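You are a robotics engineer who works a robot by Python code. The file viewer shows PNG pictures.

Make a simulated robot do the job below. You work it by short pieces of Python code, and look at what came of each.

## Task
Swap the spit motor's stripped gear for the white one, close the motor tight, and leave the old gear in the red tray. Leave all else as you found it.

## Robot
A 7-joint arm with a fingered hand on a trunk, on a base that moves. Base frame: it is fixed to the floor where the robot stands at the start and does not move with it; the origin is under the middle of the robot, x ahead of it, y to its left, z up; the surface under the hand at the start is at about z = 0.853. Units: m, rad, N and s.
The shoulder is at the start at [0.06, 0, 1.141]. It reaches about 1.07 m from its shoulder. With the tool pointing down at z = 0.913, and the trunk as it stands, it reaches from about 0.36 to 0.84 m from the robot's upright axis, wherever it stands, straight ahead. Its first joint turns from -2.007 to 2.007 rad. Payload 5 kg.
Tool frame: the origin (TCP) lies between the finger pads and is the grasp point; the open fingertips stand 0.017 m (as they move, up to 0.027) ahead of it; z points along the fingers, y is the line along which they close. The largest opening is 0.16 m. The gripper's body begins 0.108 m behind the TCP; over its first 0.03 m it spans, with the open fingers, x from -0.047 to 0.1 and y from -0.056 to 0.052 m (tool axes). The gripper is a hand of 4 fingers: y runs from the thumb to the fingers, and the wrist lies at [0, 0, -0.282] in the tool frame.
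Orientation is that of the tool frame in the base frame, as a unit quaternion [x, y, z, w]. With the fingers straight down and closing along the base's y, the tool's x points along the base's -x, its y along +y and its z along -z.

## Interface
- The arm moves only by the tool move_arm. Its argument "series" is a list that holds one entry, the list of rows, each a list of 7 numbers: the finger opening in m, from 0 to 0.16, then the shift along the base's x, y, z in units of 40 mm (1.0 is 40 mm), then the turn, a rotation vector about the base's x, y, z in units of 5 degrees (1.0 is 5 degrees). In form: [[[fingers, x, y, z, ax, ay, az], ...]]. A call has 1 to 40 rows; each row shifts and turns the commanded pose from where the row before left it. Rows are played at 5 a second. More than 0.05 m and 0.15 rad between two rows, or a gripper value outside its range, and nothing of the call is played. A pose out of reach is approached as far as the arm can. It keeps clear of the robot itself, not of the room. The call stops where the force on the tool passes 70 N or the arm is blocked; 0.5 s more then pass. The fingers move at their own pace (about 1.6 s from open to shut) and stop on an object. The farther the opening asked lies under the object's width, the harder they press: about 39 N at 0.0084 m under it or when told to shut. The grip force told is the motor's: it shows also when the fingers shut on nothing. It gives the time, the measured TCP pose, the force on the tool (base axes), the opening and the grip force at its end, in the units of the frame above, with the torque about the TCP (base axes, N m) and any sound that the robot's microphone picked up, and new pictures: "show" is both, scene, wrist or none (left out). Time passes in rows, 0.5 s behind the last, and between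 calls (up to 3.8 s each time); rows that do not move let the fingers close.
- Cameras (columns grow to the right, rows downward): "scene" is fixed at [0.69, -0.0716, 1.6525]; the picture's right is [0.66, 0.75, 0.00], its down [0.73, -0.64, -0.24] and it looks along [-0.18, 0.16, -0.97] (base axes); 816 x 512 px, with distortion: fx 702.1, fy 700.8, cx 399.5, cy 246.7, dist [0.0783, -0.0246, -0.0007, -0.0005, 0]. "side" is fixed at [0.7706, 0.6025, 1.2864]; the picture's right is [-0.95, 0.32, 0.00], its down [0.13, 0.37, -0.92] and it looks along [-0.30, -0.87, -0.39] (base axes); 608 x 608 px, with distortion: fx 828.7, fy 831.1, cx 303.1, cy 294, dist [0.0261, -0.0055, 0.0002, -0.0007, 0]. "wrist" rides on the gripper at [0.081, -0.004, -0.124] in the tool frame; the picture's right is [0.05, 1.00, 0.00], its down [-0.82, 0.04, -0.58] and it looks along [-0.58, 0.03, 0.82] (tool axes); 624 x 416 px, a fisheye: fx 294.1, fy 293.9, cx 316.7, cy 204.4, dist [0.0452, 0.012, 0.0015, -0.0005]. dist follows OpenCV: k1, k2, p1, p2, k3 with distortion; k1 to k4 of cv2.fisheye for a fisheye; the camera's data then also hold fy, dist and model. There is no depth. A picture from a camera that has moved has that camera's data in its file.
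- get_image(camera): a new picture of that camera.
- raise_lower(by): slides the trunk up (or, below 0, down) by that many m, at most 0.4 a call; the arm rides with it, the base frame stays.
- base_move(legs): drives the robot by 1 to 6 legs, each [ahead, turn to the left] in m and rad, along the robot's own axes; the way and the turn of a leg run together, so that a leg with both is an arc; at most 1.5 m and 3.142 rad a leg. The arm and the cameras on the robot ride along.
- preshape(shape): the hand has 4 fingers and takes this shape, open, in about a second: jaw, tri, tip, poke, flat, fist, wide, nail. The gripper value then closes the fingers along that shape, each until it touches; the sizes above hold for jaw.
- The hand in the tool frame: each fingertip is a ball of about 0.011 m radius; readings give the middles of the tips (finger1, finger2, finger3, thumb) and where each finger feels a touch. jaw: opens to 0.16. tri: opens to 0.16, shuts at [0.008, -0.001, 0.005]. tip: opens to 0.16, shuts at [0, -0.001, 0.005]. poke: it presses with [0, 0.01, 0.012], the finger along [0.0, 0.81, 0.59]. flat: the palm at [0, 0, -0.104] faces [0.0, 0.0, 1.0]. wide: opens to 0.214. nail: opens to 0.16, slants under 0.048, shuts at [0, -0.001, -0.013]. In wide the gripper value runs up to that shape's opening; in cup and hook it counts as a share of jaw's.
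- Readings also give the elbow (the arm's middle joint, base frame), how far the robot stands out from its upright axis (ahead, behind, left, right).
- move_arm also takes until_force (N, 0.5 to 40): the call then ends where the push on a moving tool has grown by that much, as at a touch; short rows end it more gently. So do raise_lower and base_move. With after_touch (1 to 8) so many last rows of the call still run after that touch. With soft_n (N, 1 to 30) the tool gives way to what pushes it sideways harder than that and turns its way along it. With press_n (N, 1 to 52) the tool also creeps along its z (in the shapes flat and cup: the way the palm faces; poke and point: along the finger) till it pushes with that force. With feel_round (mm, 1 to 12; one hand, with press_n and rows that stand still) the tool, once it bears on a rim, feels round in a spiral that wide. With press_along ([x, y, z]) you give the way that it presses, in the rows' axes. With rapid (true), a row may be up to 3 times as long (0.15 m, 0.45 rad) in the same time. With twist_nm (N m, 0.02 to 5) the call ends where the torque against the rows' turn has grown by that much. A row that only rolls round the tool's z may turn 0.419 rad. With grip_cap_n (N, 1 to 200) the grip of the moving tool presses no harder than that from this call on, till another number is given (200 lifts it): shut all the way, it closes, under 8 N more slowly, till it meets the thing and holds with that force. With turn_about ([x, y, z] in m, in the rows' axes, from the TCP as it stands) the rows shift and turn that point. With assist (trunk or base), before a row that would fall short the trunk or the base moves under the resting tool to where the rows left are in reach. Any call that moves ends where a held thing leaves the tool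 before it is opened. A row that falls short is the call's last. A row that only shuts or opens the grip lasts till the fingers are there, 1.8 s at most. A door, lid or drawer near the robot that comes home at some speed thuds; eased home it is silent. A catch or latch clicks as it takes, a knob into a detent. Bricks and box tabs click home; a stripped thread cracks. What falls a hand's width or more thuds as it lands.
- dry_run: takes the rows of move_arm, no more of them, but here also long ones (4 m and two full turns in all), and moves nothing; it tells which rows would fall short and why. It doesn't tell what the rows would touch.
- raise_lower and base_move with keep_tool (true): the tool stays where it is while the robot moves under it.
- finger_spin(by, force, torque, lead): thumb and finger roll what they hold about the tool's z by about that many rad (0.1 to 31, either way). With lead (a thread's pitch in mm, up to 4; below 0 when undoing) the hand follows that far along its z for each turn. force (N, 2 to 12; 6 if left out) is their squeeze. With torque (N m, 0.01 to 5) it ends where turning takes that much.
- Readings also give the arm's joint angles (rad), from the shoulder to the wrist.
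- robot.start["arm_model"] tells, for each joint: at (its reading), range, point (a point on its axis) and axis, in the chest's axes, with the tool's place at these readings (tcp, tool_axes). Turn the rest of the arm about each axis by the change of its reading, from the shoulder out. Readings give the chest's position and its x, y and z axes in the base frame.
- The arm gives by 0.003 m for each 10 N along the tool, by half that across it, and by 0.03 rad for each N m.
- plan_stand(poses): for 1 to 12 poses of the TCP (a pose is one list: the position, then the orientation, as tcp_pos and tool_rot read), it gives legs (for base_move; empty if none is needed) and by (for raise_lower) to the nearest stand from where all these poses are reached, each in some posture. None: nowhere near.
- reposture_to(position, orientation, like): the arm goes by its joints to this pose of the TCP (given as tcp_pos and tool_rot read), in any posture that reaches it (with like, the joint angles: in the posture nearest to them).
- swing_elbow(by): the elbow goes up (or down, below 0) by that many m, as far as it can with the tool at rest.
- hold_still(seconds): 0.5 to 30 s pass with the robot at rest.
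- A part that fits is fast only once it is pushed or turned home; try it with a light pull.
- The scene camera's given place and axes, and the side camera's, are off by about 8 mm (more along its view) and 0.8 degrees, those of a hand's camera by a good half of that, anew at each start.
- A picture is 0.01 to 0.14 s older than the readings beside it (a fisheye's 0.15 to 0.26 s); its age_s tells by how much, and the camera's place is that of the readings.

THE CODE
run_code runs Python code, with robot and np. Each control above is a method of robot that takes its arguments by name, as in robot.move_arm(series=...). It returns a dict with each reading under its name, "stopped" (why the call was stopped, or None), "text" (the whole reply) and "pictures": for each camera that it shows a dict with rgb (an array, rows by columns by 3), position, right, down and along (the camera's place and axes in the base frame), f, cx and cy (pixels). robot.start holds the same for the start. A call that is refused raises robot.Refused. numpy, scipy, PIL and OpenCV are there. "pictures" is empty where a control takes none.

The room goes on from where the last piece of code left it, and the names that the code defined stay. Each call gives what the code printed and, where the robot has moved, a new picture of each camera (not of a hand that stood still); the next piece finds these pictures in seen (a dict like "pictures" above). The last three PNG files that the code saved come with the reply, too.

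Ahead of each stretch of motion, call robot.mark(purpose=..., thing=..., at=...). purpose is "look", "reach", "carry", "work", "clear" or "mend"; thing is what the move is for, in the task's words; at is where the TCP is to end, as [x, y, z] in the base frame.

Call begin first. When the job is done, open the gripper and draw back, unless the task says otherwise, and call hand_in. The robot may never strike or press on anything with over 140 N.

Request:
begin()

```text
The code runs in /workdir/runs/start0.
time: 0.0
tcp_pos: [0.4997, 0.2145, 1.0648]
tool_rot: [0.0, 1.0, 0.0, 0.0]
ft_force: [0.1, 0.1, 0.2]
moment: [0.0, -0.01, 0.01]
grip_width: 0.1599
grasp_force: 0.0
shape: jaw
fingertips: [[0.0301, 0.0902, 0.0068], [-0.0005, 0.0896, 0.0068], [-0.0294, 0.0895, 0.007], [-0.0001, -0.0924, 0.0036]]
joint angles: [-0.168, 0.25, 0.328, 1.852, -0.435, 1.239, -1.384]
elbow: [0.1873, 0.0346, 1.5056]
trunk travel left (down, up): [-0.75, 0.24]
robot x, y, heading: [0.0027, 0.0005, 0.001]
stands out: [0.557, 0.302, 0.345, 0.345]
chest position: [-0.0004, 0.0001, 1.1421]
chest axes: [[1.0, 0.0, 0.0], [0.0, 1.0, -0.0001], [0.0, 0.0001, 1.0]]
at 0 s; pictures: scene, wrist, side
```

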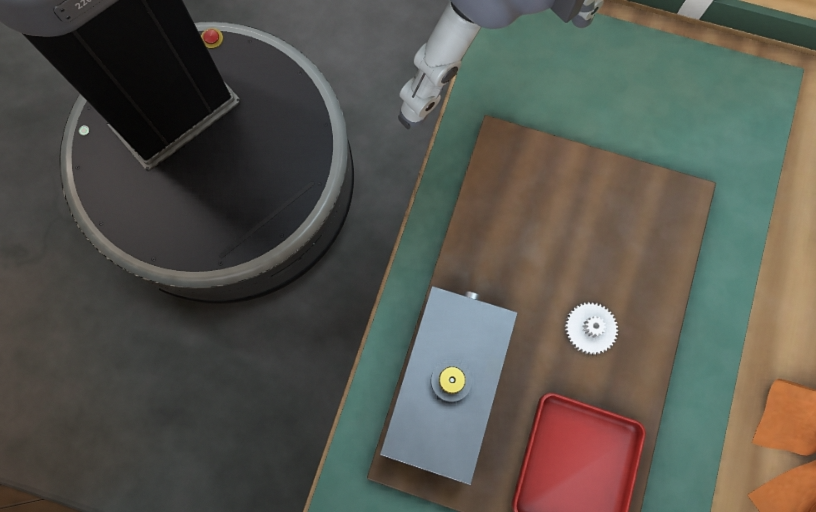

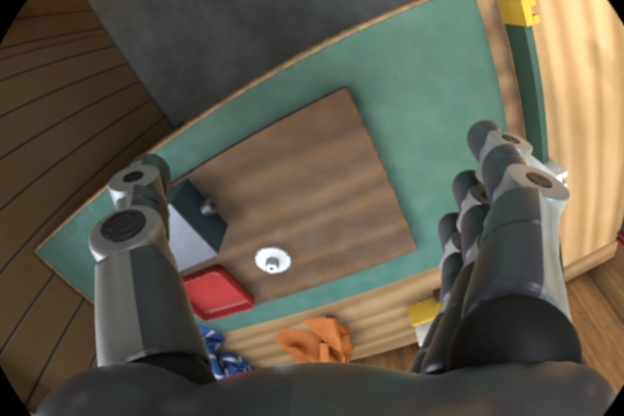

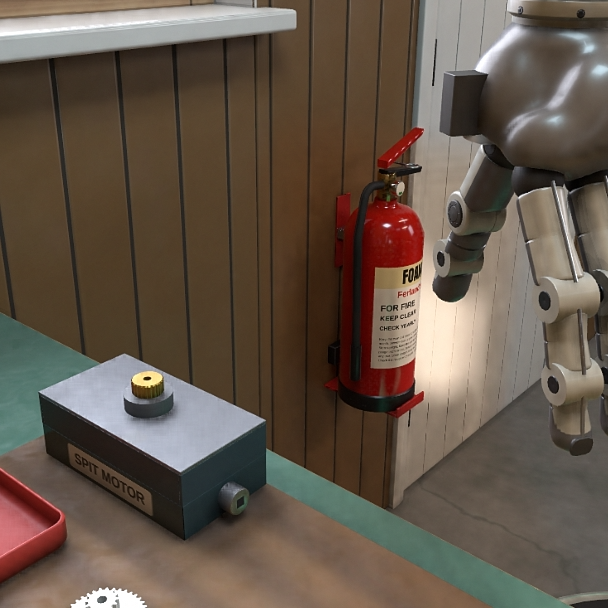

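```python
import numpy as np, cv2
from PIL import Image
print(robot.start.keys())
for k,v in robot.start['pictures'].items():
    print(k,{a:(b if a!='rgb' else b.shape) for a,b in v.items()})
print(robot.start['arm_model'])
print(robot.start['text'])
def crop(img,box,s,name):
    x0,y0,x1,y1=box
    im=Image.fromarray(img[y0:y1,x0:x1]).resize(((x1-x0)*s,(y1-y0)*s),Image.BICUBIC)
    im.save(name)
P=robot.start['pictures']
crop(P['scene']['rgb'],(360,260,660,512),4,'a.png')
crop(P['side']['rgb'],(0,330,300,608),4,'b.png')
```

```text
dict_keys(['stopped', 'text', 'time', 'tcp_pos', 'tool_rot', 'ft_force', 'moment', 'grip_width', 'grasp_force', 'shape', 'fingertips', 'joint angles', 'elbow', 'trunk travel left (down, up)', 'robot x, y, heading', 'stands out', 'chest position', 'chest axes', 'pictures', 'arm_model'])
scene {'position': array([ 0.69  , -0.0716,  1.6525]), 'right': array([0.6566, 0.7543, 0.    ]), 'down': array([ 0.7328, -0.6378, -0.2371]), 'along': array([-0.1789,  0.1557, -0.9715]), 'f': 702.1, 'cx': 399.5, 'cy': 246.7, 'fy': 700.8, 'dist': array([ 0.0783, -0.0246, -0.0007, -0.0005,  0.    ]), 'model': 'radial', 'age_s': 0.04, 'rgb': (512, 816, 3)}
wrist {'position': array([0.4187, 0.2104, 1.1891]), 'right': array([-5.170e-02,  9.987e-01,  7.000e-04]), 'down': array([0.8158, 0.0419, 0.5768]), 'along': array([ 0.576 ,  0.0305, -0.8169]), 'f': 294.1, 'cx': 316.7, 'cy': 204.4, 'fy': 293.9, 'dist': array([ 0.0452,  0.012 ,  0.0015, -0.0005]), 'model': 'fisheye', 'age_s': 0.24, 'rgb': (416, 624, 3)}
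side {'position': array([0.7706, 0.6025, 1.2864]), 'right': array([-0.9461,  0.3238,  0.    ]), 'down': array([ 0.1277,  0.3731, -0.919 ]), 'along': array([-0.2976, -0.8695, -0.3943]), 'f': 828.7, 'cx': 303.1, 'cy': 294.0, 'fy': 831.1, 'dist': array([ 0.0261, -0.0055,  0.0002, -0.0007,  0.    ]), 'model': 'radial', 'age_s': 0.018, 'rgb': (608, 608, 3)}
{'at': [-0.16685, 0.24871, 0.3283, 1.85267, -0.43389, 1.24006, -1.38317], 'range': [[-1.95477, 1.95477], [-0.31416, 2.70526], [-2.56563, 2.56563], [0.03491, 2.56563], [-2.86234, 2.86234], [-2.86234, 2.86234], [-3.00197, 3.00197]], 'point': [[0.06, -0.0001, -0.0999], [0.06, -0.0001, 0.0001], [0.0881, 0.0046, 0.1126], [0.1875, 0.0342, 0.3658], [0.3005, 0.0963, 0.338], [0.501, 0.214, 0.2061], [0.501, 0.2141, 0.1361]], 'axis': [[0.0, 0.0001, -1.0], [-0.166, 0.9861, 0.0001], [0.2428, 0.0408, 0.9692], [-0.4652, 0.8816, 0.0795], [0.7501, 0.4403, -0.4934], [-0.1614, 0.851, -0.4997], [0.0001, 0.0006, -1.0]], 'slides': [False, False, False, False, False, False, False], 'tcp': [0.501, 0.2142, -0.0756], 'tool_axes': [[-1.0, 0.0, -0.0001], [0.0, 1.0, 0.0006], [0.0001, 0.0006, -1.0]]}
time: 0.0
tcp_pos: [0.4997, 0.2145, 1.0648]
tool_rot: [0.0, 1.0, 0.0, 0.0]
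ft_force: [0.1, 0.1, 0.2]
moment: [0.0, -0.01, 0.01]
grip_width: 0.1599
grasp_force: 0.0
shape: jaw
fingertips: [[0.0301, 0.0902, 0.0068], [-0.0005, 0.0896, 0.0068], [-0.0294, 0.0895, 0.007], [-0.0001, -0.0924, 0.0036]]
joint angles: [-0.168, 0.25, 0.328, 1.852, -0.435, 1.239, -1.384]
elbow: [0.1873, 0.0346, 1.5056]
trunk travel left (down, up): [-0.75, 0.24]
robot x, y, heading: [0.0027, 0.0005, 0.001]
stands out: [0.557, 0.302, 0.345, 0.345]
chest position: [-0.0004, 0.0001, 1.1421]
chest axes: [[1.0, 0.0, 0.0], [0.0, 1.0, -0.0001], [0.0, 0.0001, 1.0]]
at 0 s; pictures: a.png, b.png
```

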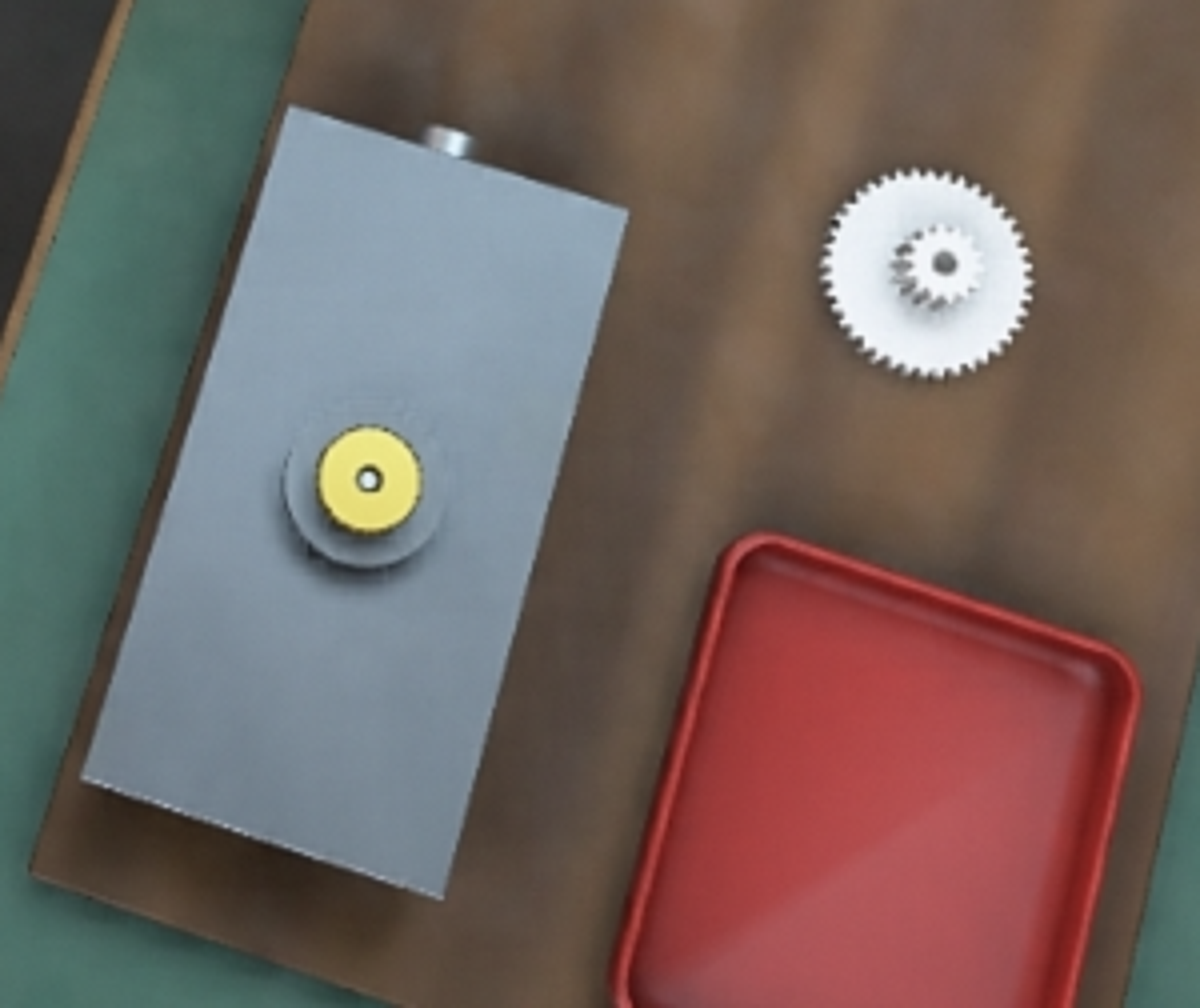

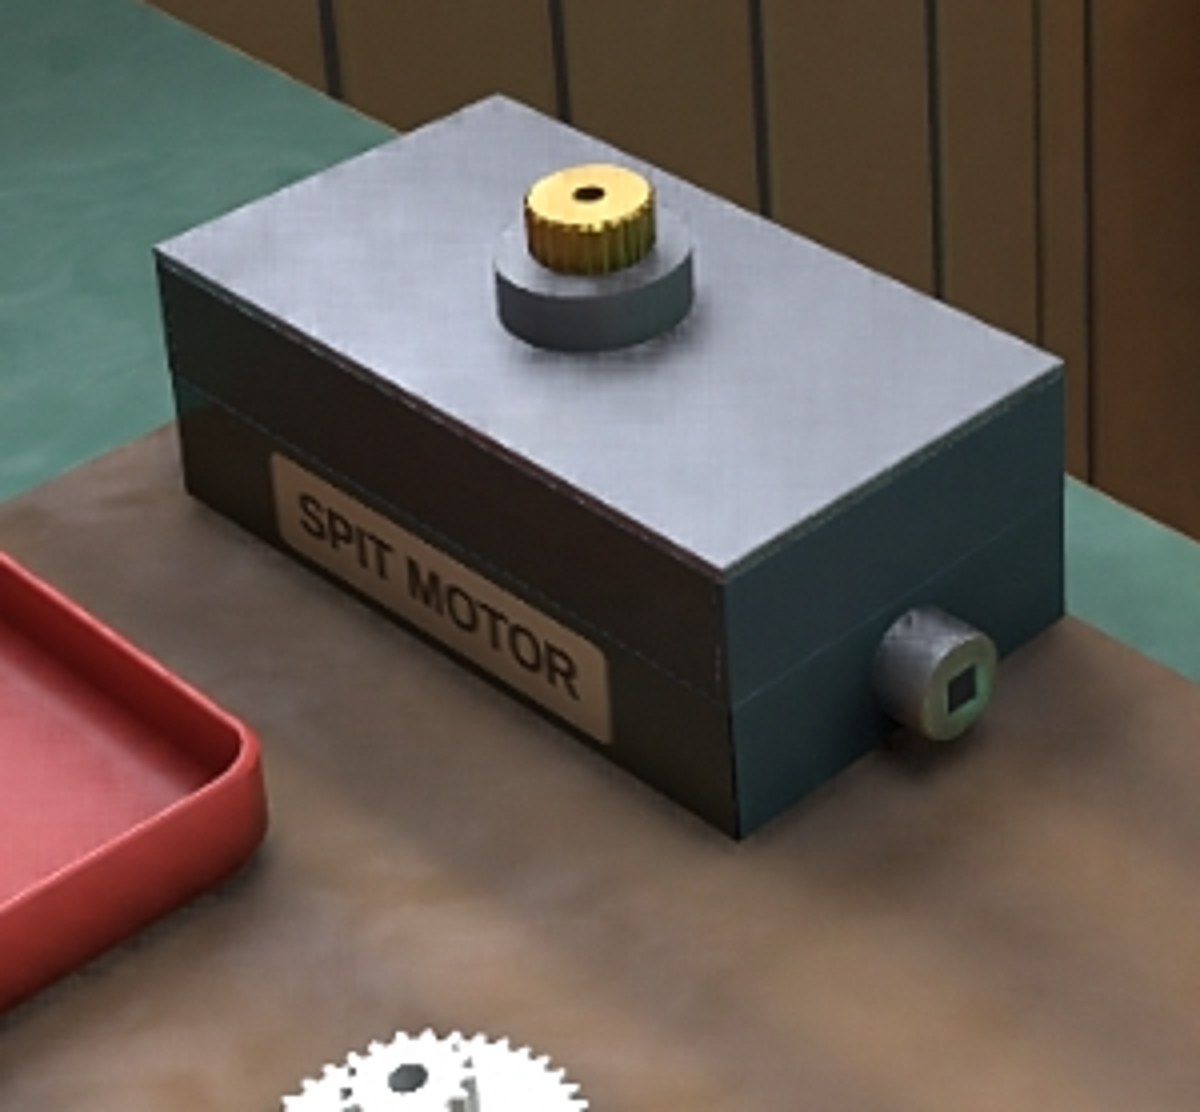

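```python
from scipy.spatial.transform import Rotation as Rot
from scipy.optimize import least_squares
def KD(c):
    return np.array([[c['f'],0,c['cx']],[0,c['fy'],c['cy']],[0,0,1.]]),np.array(c['dist'],float)
def Rm(c):
    M=np.array([c['right'],c['down'],c['along']],float)
    U,_,Vt=np.linalg.svd(M); return U@Vt
def proj(c,X):
    X=np.atleast_2d(np.array(X,float)); K,D=KD(c)
    Y=(X-c['position'])@Rm(c).T
    if c['model']=='fisheye':
        r=np.hypot(Y[:,0],Y[:,1]); th=np.arctan2(r,Y[:,2])
        td=th*(1+D[0]*th**2+D[1]*th**4+D[2]*th**6+D[3]*th**8)
        s=td/np.maximum(r,1e-12)
        return np.c_[K[0,0]*Y[:,0]*s+K[0,2],K[1,1]*Y[:,1]*s+K[1,2]]
    return cv2.projectPoints(Y.reshape(-1,1,3),np.zeros(3),np.zeros(3),K,D)[0].reshape(-1,2)
def ray(c,uv):
    K,D=KD(c); uv=np.array(uv,float).reshape(-1,1,2)
    if c['model']=='fisheye': n=cv2.fisheye.undistortPoints(uv,K,D).reshape(-1,2)
    else: n=cv2.undistortPoints(uv,K,D).reshape(-1,2)
    d=np.c_[n,np.ones(len(n))]@Rm(c); d/=np.linalg.norm(d,axis=1)[:,None]
    return d[0] if len(d)==1 else d
def onz(c,uv,z):
    d=ray(c,uv); return c['position']+d*(z-c['position'][2])/d[2]
def tri(obs):
    A=np.zeros((3,3));b=np.zeros(3)
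    for c,uv in obs:
        d=ray(c,uv);M=np.eye(3)-np.outer(d,d);A+=M;b+=M@c['position']
    X=np.linalg.solve(A,b)
    return X,[np.round(proj(c,X)[0]-uv,1) for c,uv in obs]
def cu(box,s,p): return np.array([box[0]+(p[0]+.5)/s-.5,box[1]+(p[1]+.5)/s-.5])
np.set_printoptions(precision=4,suppress=True)
sc,sd,wr=P['scene'],P['side'],P['wrist']
A=lambda p:cu((360,260),4,p); B=lambda p:cu((0,330),4,p)
pts={'nut':((369,479),(589,193)),'c_ul':((289,105),(1063,360)),'c_ur':((629,211),(723,571)),'c_lr':((443,899),(155,249)),'c_ll':((81,778),(498,93)),'gear':((944,263),(408,1076))}
for k,(a,b) in pts.items():
    print(k,*tri([(sc,A(a)),(sd,B(b))]))
crop(wr['rgb'],(140,150,340,340),6,'a.png')
crop(sc['rgb'],(380,0,620,140),5,'b.png')
crop(sd['rgb'],(420,160,608,470),4,'c.png')
```

```text
nut [ 0.6967 -0.0088  0.953 ] [array([0.5, 0.8]), array([ 1.1, -0.1])]
c_ul [0.611  0.0425 0.9258] [array([0.2, 0.4]), array([ 0.5, -0.1])]
c_ur [0.6901 0.0907 0.9251] [array([0.4, 0.6]), array([ 1. , -0.1])]
c_lr [ 0.7829 -0.0601  0.928 ] [array([0.6, 0.8]), array([ 1.2, -0. ])]
c_ll [ 0.7038 -0.1085  0.9286] [array([0.5, 0.8]), array([ 1. , -0.1])]
gear [0.7569 0.1547 0.8839] [array([0.8, 1. ]), array([ 2.1, -0.3])]
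at 0 s; pictures: a.png, b.png, c.png
```

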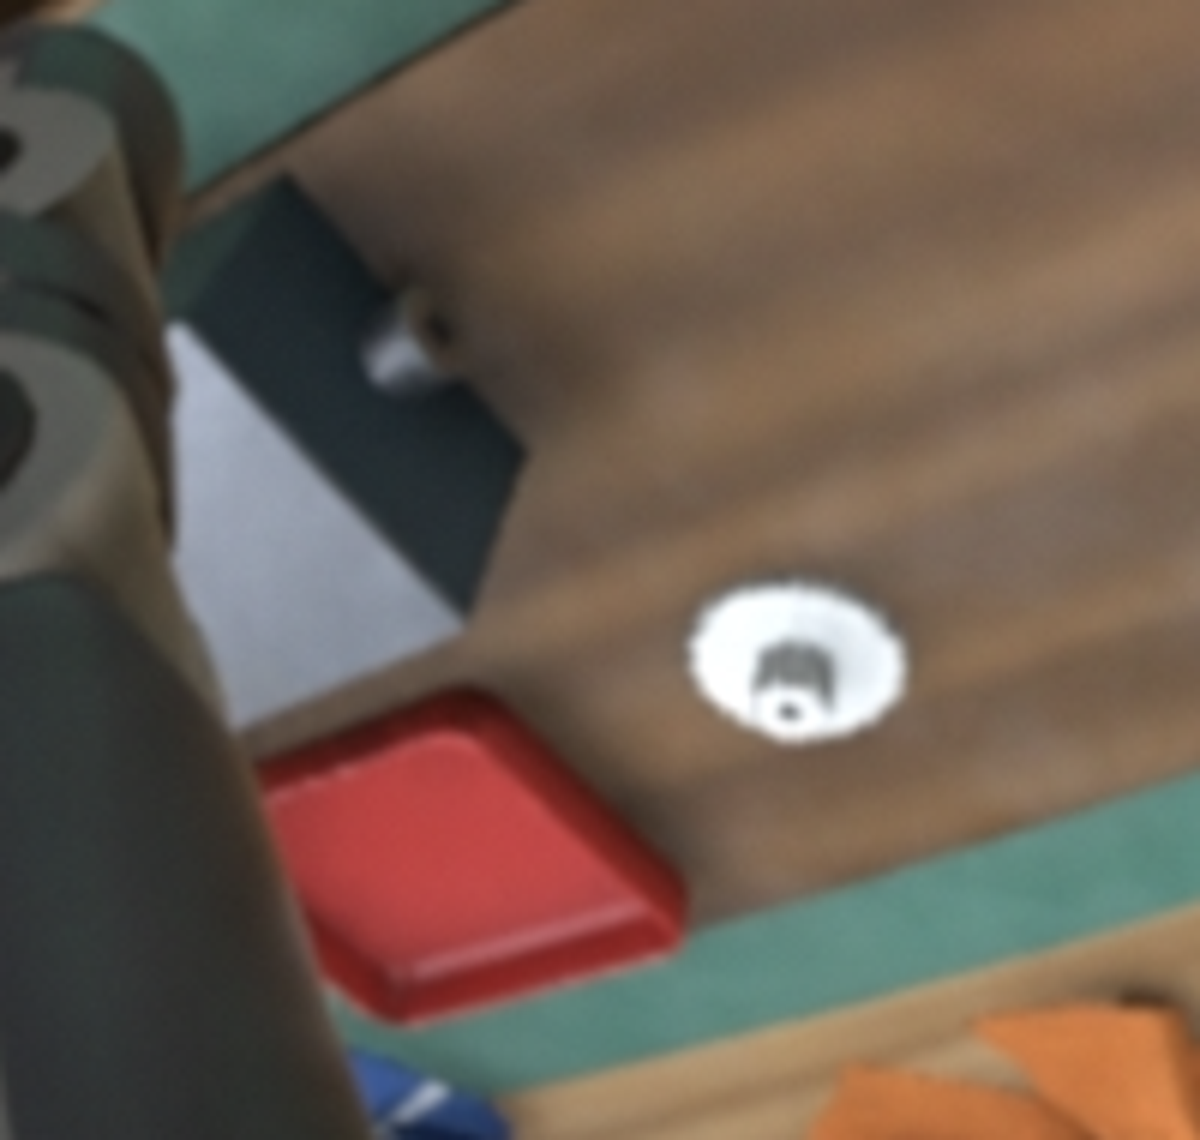

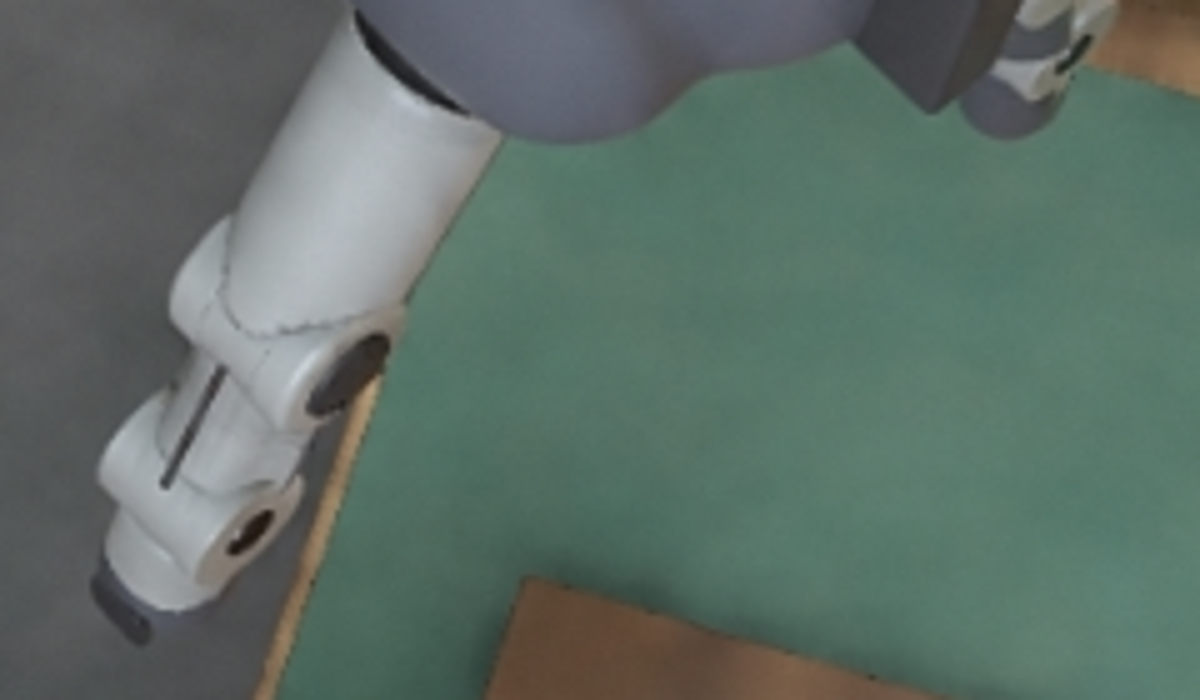

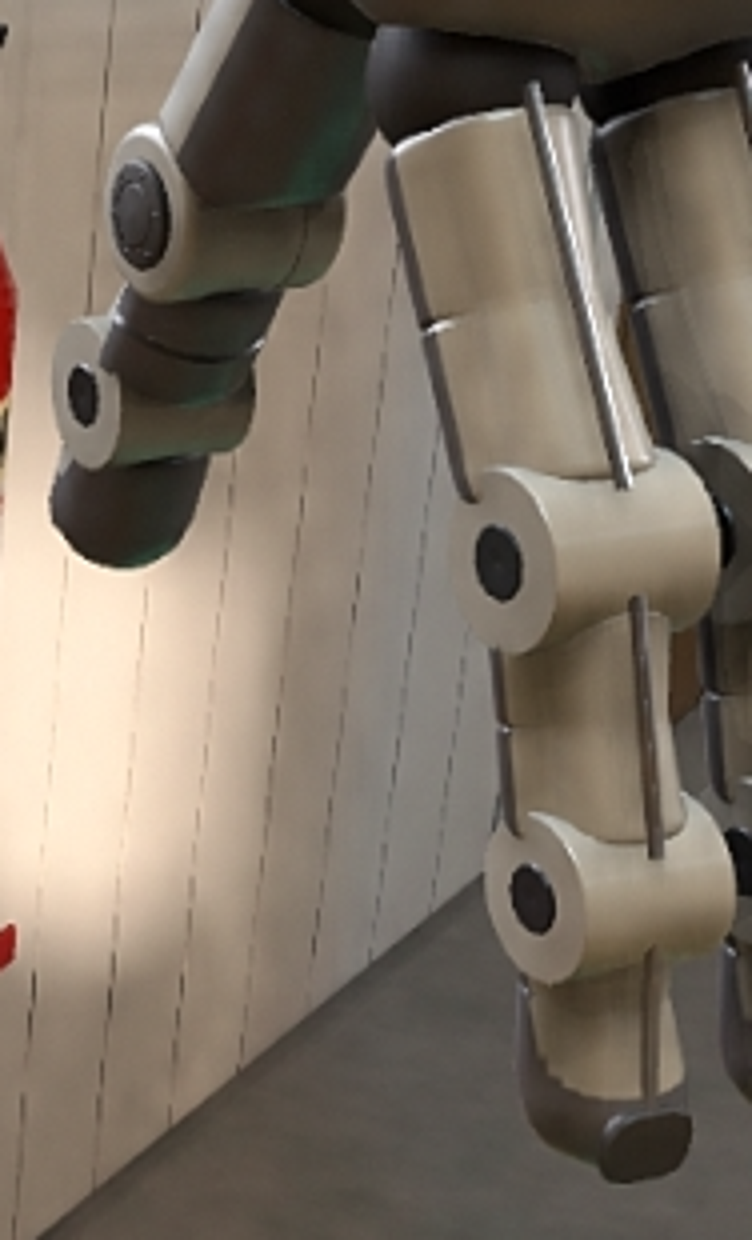

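```python
W=lambda p:cu((140,150),6,p)
print('c_ul',*tri([(sc,A((289,105))),(sd,B((1063,360))),(wr,W((178,320)))]))
print('c_ur',*tri([(sc,A((629,211))),(sd,B((723,571))),(wr,W((468,626)))]))
print('gear',*tri([(sc,A((944,263))),(sd,B((408,1076))),(wr,W((790,711)))]))
print('b_ur',*tri([(sd,B((738,838))),(wr,W((527,452)))]))
print('b_ul',*tri([(sd,B((1064,614))),(wr,W((288,174)))]))
print('board1',*tri([(sc,(485,115)),(wr,(346,87))]))
print('board2',*tri([(sc,(715,182)),(wr,(416,249))]))
for n,uv in dict(b1=(485,115),b2=(715,182),b3=(368,479),tr1=(545,393),tr2=(646,424),trc=(579,465),tr3=(514,508)).items(): print(n,onz(sc,uv,0.865))
tcp=np.array(robot.start['tcp_pos']);R0=Rot.from_quat(robot.start['tool_rot'])
for f in robot.start['fingertips']:
    X=tcp+R0.apply(f); print(X,proj(sc,X),proj(sd,X),proj(wr,X))
def pose(p,yaw): return list(p)+list((Rot.from_euler('z',yaw,degrees=True)*Rot.from_quat([0,1,0,0])).as_quat())
print(robot.plan_stand(poses=[pose([0.697,-0.009,0.95],-58.6),pose([0.697,-0.009,1.05],-58.6),pose([0.757,0.155,0.875],-58.6),pose([0.85,0.04,0.88],-58.6),pose([0.85,0.04,0.98],-58.6),pose([0.6,0.2,0.88],-58.6)]))
```

```text
c_ul [0.6114 0.0441 0.9254] [array([ 1.5, -0.2]), array([0.6, 1.4]), array([-1.9, -0.1])]
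c_ur [0.6905 0.0925 0.9252] [array([ 1.9, -0.3]), array([1. , 1.2]), array([-1.8, -0.2])]
gear [0.757  0.1562 0.8841] [array([1.9, 0.1]), array([2.2, 1.1]), array([-1.3, -0. ])]
b_ur [0.6912 0.0934 0.8655] [array([0.9, 1.1]), array([-0.5,  0.5])]
b_ul [0.6132 0.0474 0.8668] [array([0.6, 0.6]), array([-0.4,  0.4])]
board1 [0.4886 0.2449 0.8579] [array([ 2.1, -0.5]), array([-1.8, -1.4])]
board2 [0.7278 0.3847 0.8623] [array([ 0.4, -0.3]), array([-0.3, -0.1])]
b1 [0.4892 0.2398 0.865 ]
b2 [0.7276 0.3825 0.865 ]
b3 [ 0.7148 -0.1374  0.865 ]
tr1 [0.7737 0.0663 0.865 ]
tr2 [0.8672 0.1254 0.865 ]
trc [0.8506 0.0414 0.865 ]
tr3 [ 0.8367 -0.0402  0.865 ]
[0.4696 0.3047 1.058 ] [[546.1216 -27.5662]] [[660.5023 408.9444]] [[488.721  147.7291]]
[0.5002 0.3041 1.058 ] [[568.1021  -5.4669]] [[610.9384 418.2621]] [[470.7649 195.4183]]
[0.5291 0.304  1.0578] [[589.5211  15.4771]] [[562.908  428.2276]] [[455.2403 233.2216]]
[0.4998 0.1221 1.0612] [[422.904 111.6  ]] [[445.2299 284.3115]] [[150.6222 184.1063]]
{'stopped': None, 'text': 'legs: [[0.225, 0.0]]\nby: 0.0', 'legs': [[0.225, 0.0]], 'by': 0.0, 'pictures': {}}
at 0 s; pictures: scene, wrist, side
```

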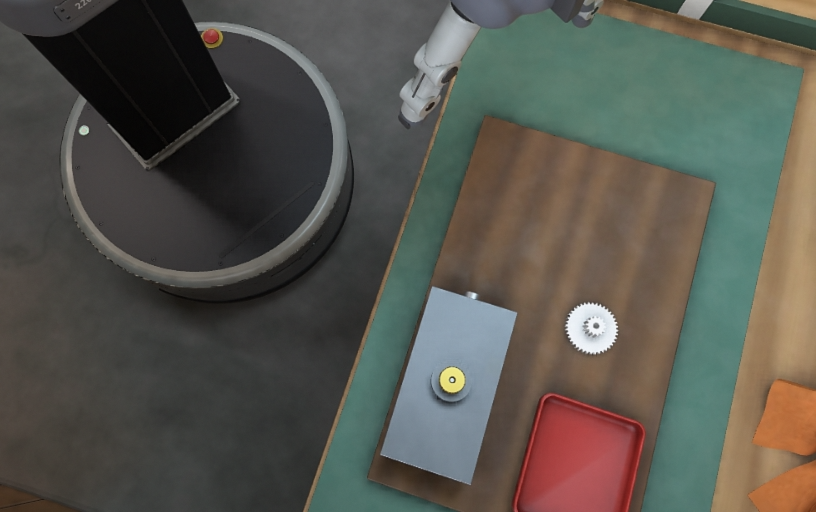

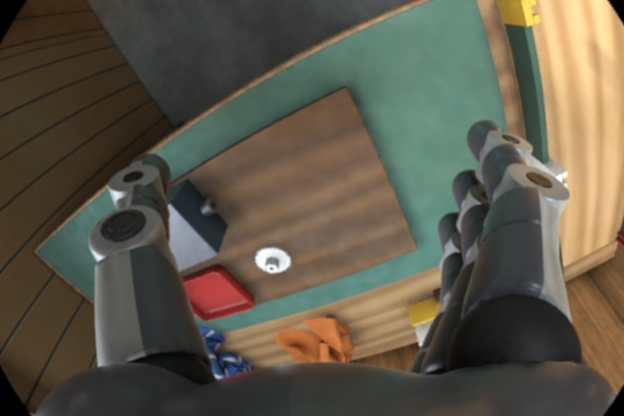

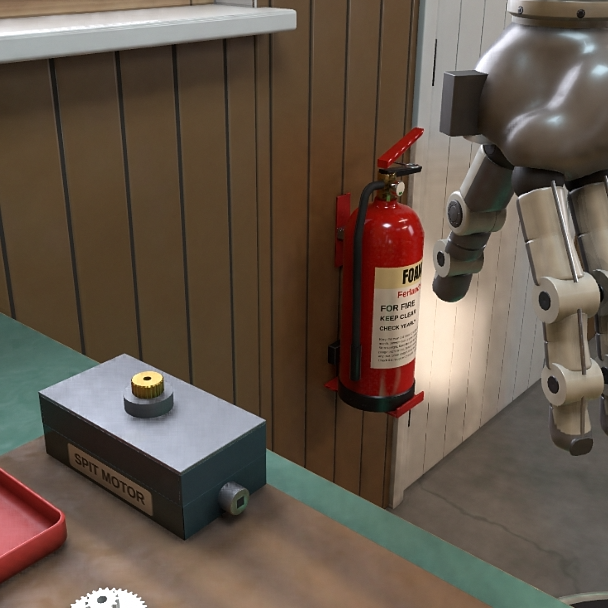

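```python
RD=Rot.from_quat([0,1,0,0])
def Ryaw(y): return Rot.from_euler('z',y,degrees=True)*RD
def row(g,dp,rv): return [float(g)]+list(map(float,np.array(dp)/0.04))+list(map(float,np.degrees(rv)/5))
def dry(p,R,p0=tcp,Rs=R0):
    return robot.dry_run(series=[[row(0.05,np.array(p)-p0,(R*Rs.inv()).as_rotvec())]])['text']
for p in ([0.697,-0.009,0.95],[0.697,-0.009,1.06],[0.757,0.155,0.875],[0.757,0.155,0.98],[0.83,0.04,0.88],[0.83,0.04,0.96],[0.84,0.04,0.88],[0.85,0.035,0.88]):
    print(p,dry(p,Ryaw(-58.6)))
```

```text
[0.697, -0.009, 0.95] every row is in reach
fingertips at the last pose, as now bent (base frame): [[0.76, 0.063, 0.944], [0.775, 0.038, 0.944], [0.791, 0.012, 0.944], [0.62, -0.057, 0.946]]
[0.697, -0.009, 1.06] every row is in reach
fingertips at the last pose, as now bent (base frame): [[0.76, 0.063, 1.054], [0.775, 0.038, 1.054], [0.791, 0.012, 1.054], [0.62, -0.057, 1.056]]
[0.757, 0.155, 0.875] every row is in reach
fingertips at the last pose, as now bent (base frame): [[0.82, 0.227, 0.869], [0.835, 0.202, 0.869], [0.851, 0.176, 0.869], [0.68, 0.107, 0.871]]
[0.757, 0.155, 0.98] every row is in reach
fingertips at the last pose, as now bent (base frame): [[0.82, 0.227, 0.974], [0.835, 0.202, 0.974], [0.851, 0.176, 0.974], [0.68, 0.107, 0.976]]
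[0.83, 0.04, 0.88] every row is in reach
fingertips at the last pose, as now bent (base frame): [[0.893, 0.112, 0.874], [0.908, 0.087, 0.874], [0.924, 0.061, 0.874], [0.753, -0.008, 0.876]]
[0.83, 0.04, 0.96] every row is in reach
fingertips at the last pose, as now bent (base frame): [[0.893, 0.112, 0.954], [0.908, 0.087, 0.954], [0.924, 0.061, 0.954], [0.753, -0.008, 0.956]]
[0.84, 0.04, 0.88] every row is in reach
fingertips at the last pose, as now bent (base frame): [[0.903, 0.112, 0.874], [0.918, 0.087, 0.874], [0.934, 0.061, 0.874], [0.763, -0.008, 0.876]]
[0.85, 0.035, 0.88] would fall short: row 1 (row 1: the arm is stretched; short by 0.013 m and 0.035 rad; no clear posture reaches the last pose from here; it does with the base 0.1 m ahead and 0.0 to the left; it does with the tool turned by [0.14, -0.227, 0.0] rad about the base axes; with assist the robot looks for a place from which the rows are in reach)
fingertips at the last pose, as now bent (base frame): [[0.913, 0.107, 0.874], [0.928, 0.082, 0.874], [0.944, 0.056, 0.874], [0.773, -0.013, 0.876]]
at 0 s; pictures: scene, wrist, side
```

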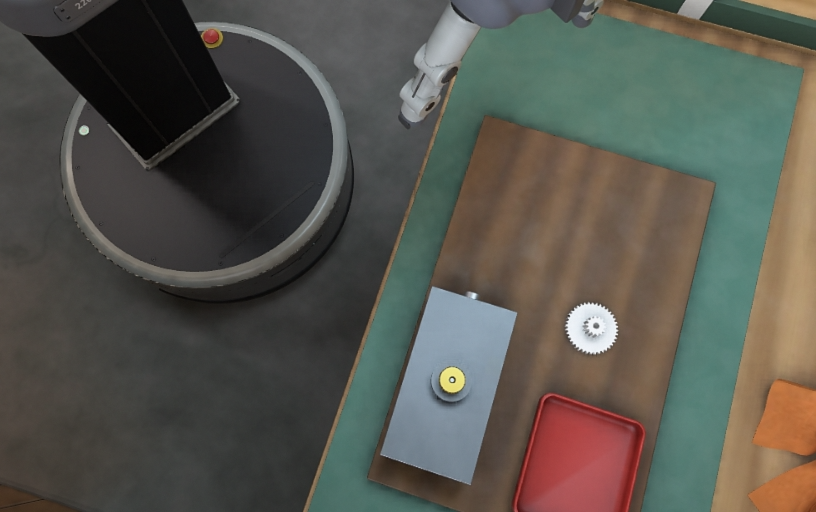

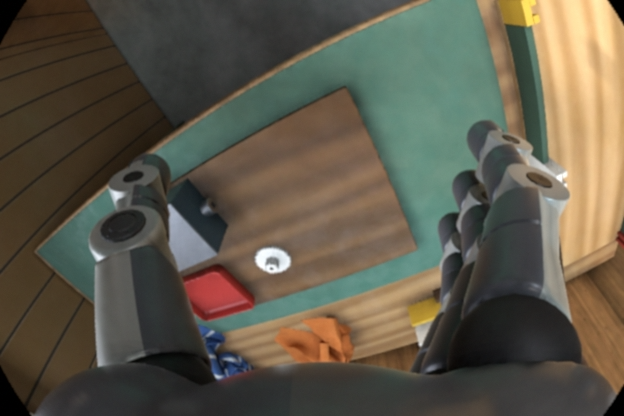

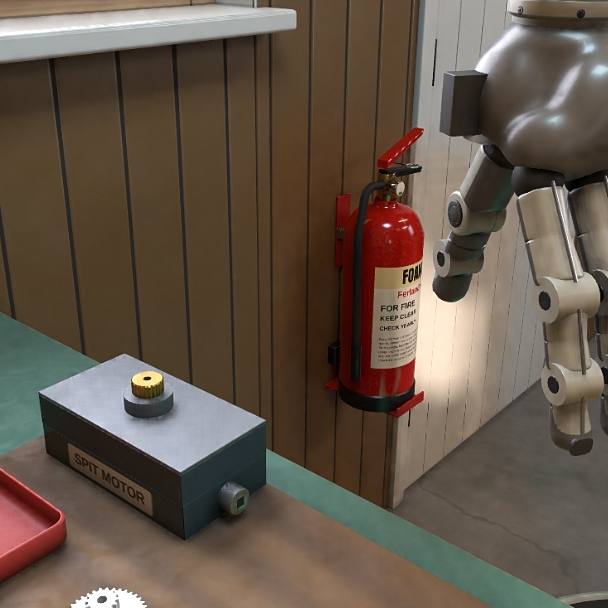

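```python
from scipy.spatial.transform import Slerp
S={'last':robot.start}; LOG=[]
def upd(r,show=True):
    S['last']=r; LOG.append(r)
    if show: print(r['text'])
    return r
def cur():
    r=S['last']; return np.array(r['tcp_pos'],float),Rot.from_quat(r['tool_rot'])
def path_rows(wps,R1,g0,g1,vmax=0.035,wmax=0.11,p0=None,Rs=None,nmin=2,smooth=0.0,gspan=(0,1),rspan=(0,1)):
    c,Rc=cur()
    p0=c if p0 is None else np.array(p0,float); Rs=Rc if Rs is None else Rs
    pts=np.array([p0]+[np.array(w,float) for w in wps])
    if smooth>0 and len(pts)>2:
        out=[pts[0]]
        for i in range(1,len(pts)-1):
            a,b,c2=pts[i-1],pts[i],pts[i+1]
            r=min(smooth,np.linalg.norm(b-a)*0.5,np.linalg.norm(c2-b)*0.5)
            s=b+(a-b)/np.linalg.norm(a-b)*r; e=b+(c2-b)/np.linalg.norm(c2-b)*r
            for t in np.linspace(0,1,9): out.append((1-t)**2*s+2*t*(1-t)*b+t*t*e)
        out.append(pts[-1]); pts=np.array(out)
    d=np.r_[0,np.cumsum(np.linalg.norm(np.diff(pts,axis=0),axis=1))]; L=d[-1]
    rv=(R1*Rs.inv()).as_rotvec() if R1 is not None else np.zeros(3)
    ang=np.linalg.norm(rv)/(rspan[1]-rspan[0])
    n=max(nmin,int(np.ceil(max(L/vmax,ang/wmax)*1.3)))
    t=np.linspace(0,1,n+1); s=t-0.3*np.sin(2*np.pi*t)/(2*np.pi) if n<5 else None
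    if s is None:
        v=np.minimum(1,np.minimum((np.arange(n)+.7)/(0.25*n),(n-np.arange(n)-.3)/(0.25*n))); s=np.r_[0,np.cumsum(v)]/v.sum()
    Q=np.array([[np.interp(x*L,d,pts[:,k]) for k in range(3)] for x in s])
    sr=np.clip((s-rspan[0])/(rspan[1]-rspan[0]),0,1); sg=np.clip((s-gspan[0])/(gspan[1]-gspan[0]),0,1)
    return [row(g0+(g1-g0)*sg[i+1],Q[i+1]-Q[i],rv*(sr[i+1]-sr[i])) for i in range(n)]
def play(rows,show='both',**k): return upd(robot.move_arm(series=[rows],show=show,**k))
def still(g,n): return [[float(g),0,0,0,0,0,0] for _ in range(n)]
YAW=-58.6; RW=Ryaw(YAW)
VIEWS=[]
def snap(tag):
    d={k:robot.get_image(camera=k)['pictures'][k] for k in ('scene','side','wrist')}
    p,R=cur(); d.update(tag=tag,p=p,R=R,tips=np.array(S['last']['fingertips'])); VIEWS.append(d); return d
VIEWS.append(dict(scene=sc,side=sd,wrist=wr,tag='start',p=tcp,R=R0,tips=np.array(robot.start['fingertips'])))
tgt=[0.697,-0.008,1.005]
robot.mark(purpose='reach',thing="the spit motor's brass nut",at=tgt)
upd(robot.preshape(shape='tip'))
rows=path_rows([[0.69,0.0,1.045],tgt],RW,0.16,0.05,smooth=0.04,gspan=(0,0.8))
print(len(rows))
play(rows)
v1=snap('over nut')
crop(v1['wrist']['rgb'],(160,100,480,416),3,'a.png')
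crop(v1['side']['rgb'],(0,220,300,520),4,'b.png')
```

```text
time: 0.9
tcp_pos: [0.4997, 0.2145, 1.0648]
tool_rot: [0.0, 1.0, 0.0, 0.0]
ft_force: [0.1, 0.1, 0.1]
moment: [0.0, -0.01, 0.01]
grip_width: 0.1599
grasp_force: 0.1
shape: tip
fingertips: [[0.0301, 0.1247, -0.0142], [-0.0005, 0.0896, 0.0068], [-0.0298, 0.124, -0.0136], [-0.0001, -0.0934, 0.0035]]
joint angles: [-0.166, 0.25, 0.328, 1.854, -0.433, 1.239, -1.384]
elbow: [0.1873, 0.0346, 1.5056]
trunk travel left (down, up): [-0.75, 0.24]
robot x, y, heading: [0.0027, 0.0005, 0.001]
stands out: [0.557, 0.302, 0.354, 0.345]
chest position: [-0.0003, 0.0001, 1.1421]
chest axes: [[1.0, 0.0, -0.0001], [0.0, 1.0, -0.0001], [0.0001, 0.0001, 1.0]]
13
time: 4.0
tcp_pos: [0.6974, -0.0092, 1.0038]
tool_rot: [0.488, 0.873, 0.001, -0.002]
ft_force: [-0.3, -0.4, 0.6]
moment: [0.02, 0.01, 0.0]
grip_width: 0.0484
grasp_force: 0.0
shape: tip
fingertips: [[0.0292, 0.1252, -0.0143], [-0.0001, 0.0342, 0.0058], [-0.0302, 0.1251, -0.0145], [0.0002, -0.0363, 0.0041]]
joint angles: [0.033, 0.656, 0.028, 1.37, -0.386, 1.318, -0.923]
elbow: [0.3269, -0.0076, 1.4209]
joints allow a turn about the tool's z of: [5.411, -2.269]
trunk travel left (down, up): [-0.75, 0.24]
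robot x, y, heading: [0.0027, 0.0005, 0.001]
stands out: [0.838, 0.302, 0.345, 0.345]
chest position: [-0.0003, -0.0002, 1.1421]
chest axes: [[1.0, 0.0, -0.0001], [0.0, 1.0, 0.0002], [0.0001, -0.0002, 1.0]]
at 4 s; pictures: scene, wrist, side, a.png, b.png
```

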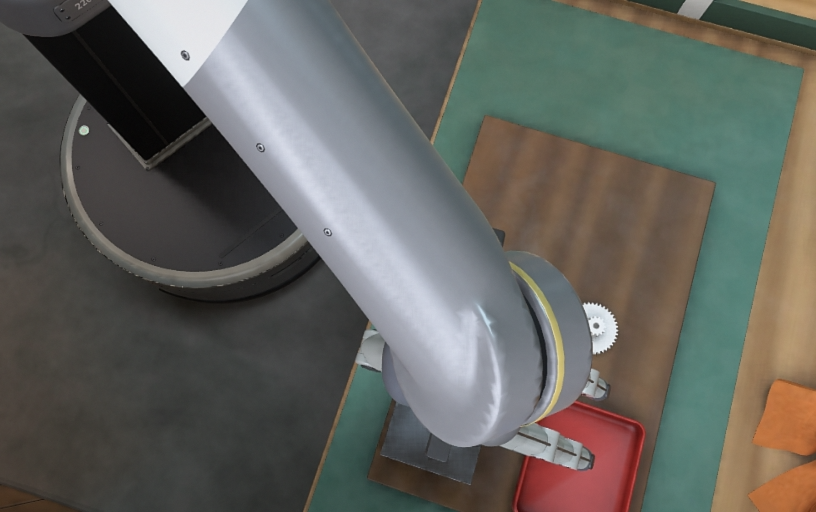

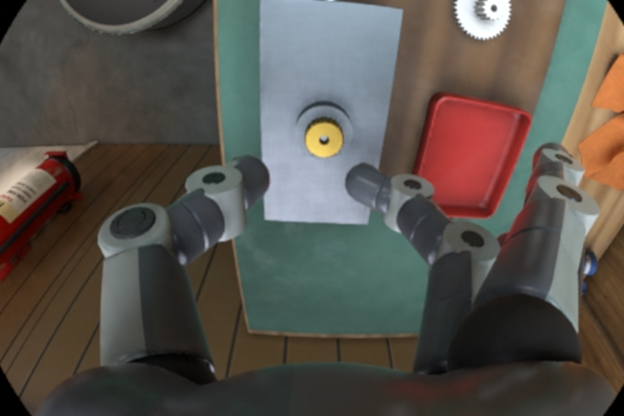

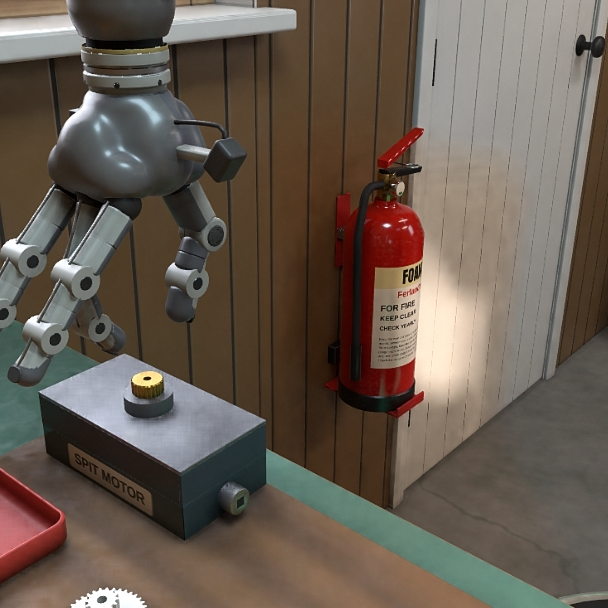

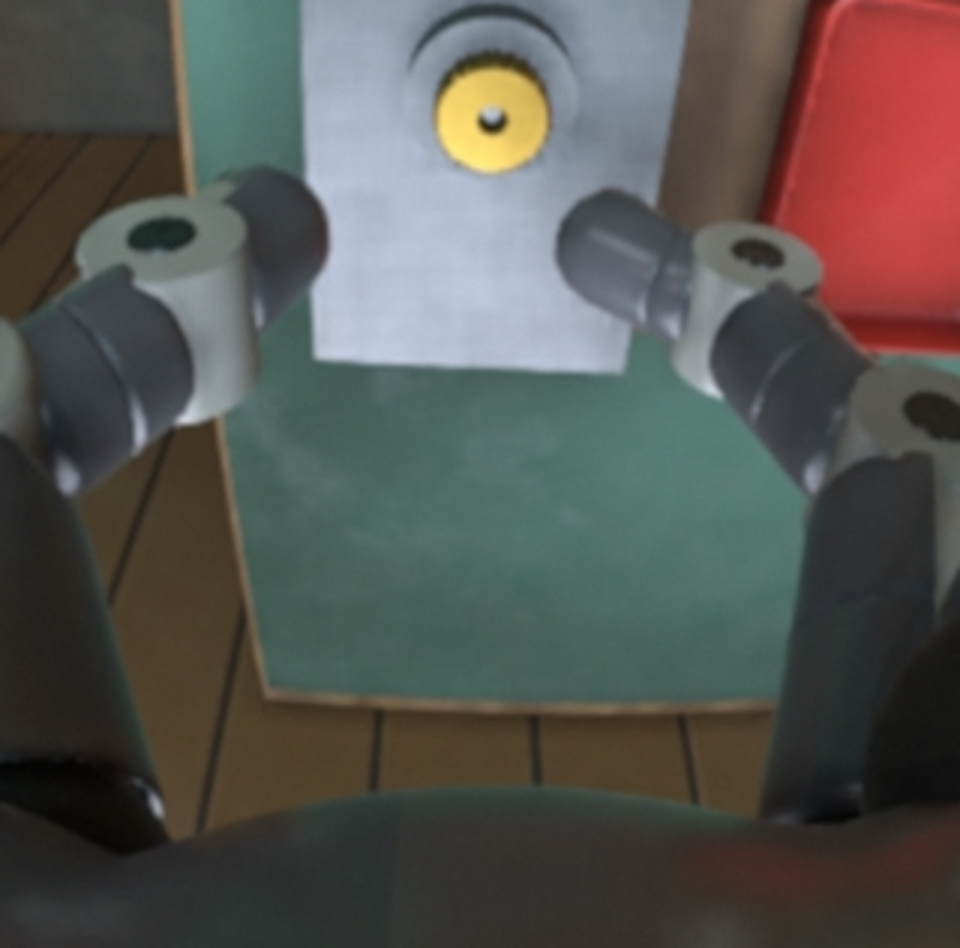

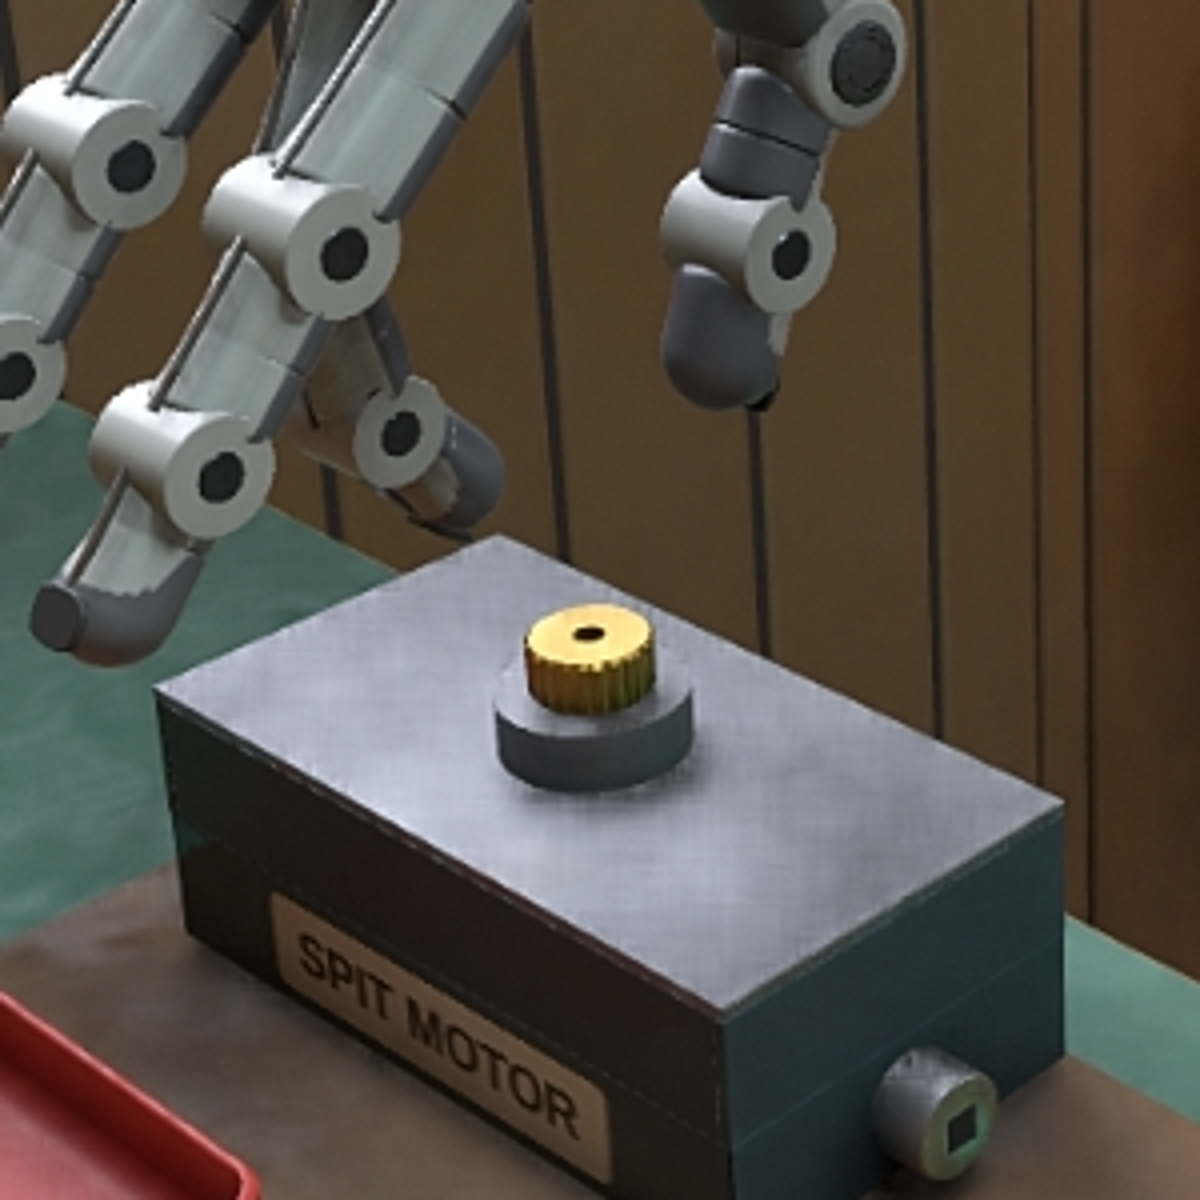

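```python
crop(v1['wrist']['rgb'],(230,0,430,120),6,'a.png')
crop(v1['wrist']['rgb'],(210,110,410,240),6,'b.png')
crop(v1['wrist']['rgb'],(410,0,560,230),5,'c.png')
print({k:v for k,v in v1['wrist'].items() if k!='rgb'})
for f in v1['tips']:
    X=v1['p']+v1['R'].apply(f); print(X,proj(sc,X),proj(sd,X),proj(v1['wrist'],X))
for v in VIEWS:
    c=v['wrist']; print(v['R'].inv().apply(c['position']-v['p']), (Rm(c)@v['R'].as_matrix()).round(4))
```

```text
{'position': array([0.6505, 0.0574, 1.128 ]), 'right': array([0.8246, 0.5656, 0.0007]), 'down': array([ 0.4621, -0.6745,  0.5757]), 'along': array([ 0.3261, -0.4745, -0.8176]), 'f': 294.1, 'cx': 316.7, 'cy': 204.4, 'fy': 293.9, 'dist': array([ 0.0452,  0.012 ,  0.0015, -0.0005]), 'model': 'fisheye', 'age_s': 0.227}
[0.7888 0.0812 1.0182] [[604.4496 389.0207]] [[ 23.568  375.8528]] [[559.6849 175.1239]]
[0.7266 0.0087 0.998 ] [[492.3482 390.0997]] [[108.6078 343.0421]] [[382.5693 191.607 ]]
[0.8198 0.0306 1.0181] [[588.6385 456.5394]] [[-24.9121 349.9854]] [[515.8176 257.3612]]
[ 0.6664 -0.028   0.9997] [[418.4064 366.0694]] [[176.6251 311.9367]] [[248.8394 187.2977]]
[ 0.081  -0.0041 -0.1243] [[ 0.0518  0.9987 -0.0007]
 [-0.8158  0.0419 -0.5768]
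 [-0.576   0.0304  0.8169]]
[ 0.0819 -0.0051 -0.1238] [[ 0.0498  0.9988 -0.0007]
 [-0.8141  0.0402 -0.5794]
 [-0.5786  0.0294  0.815 ]]
at 4 s; pictures: a.png, b.png, c.png
```

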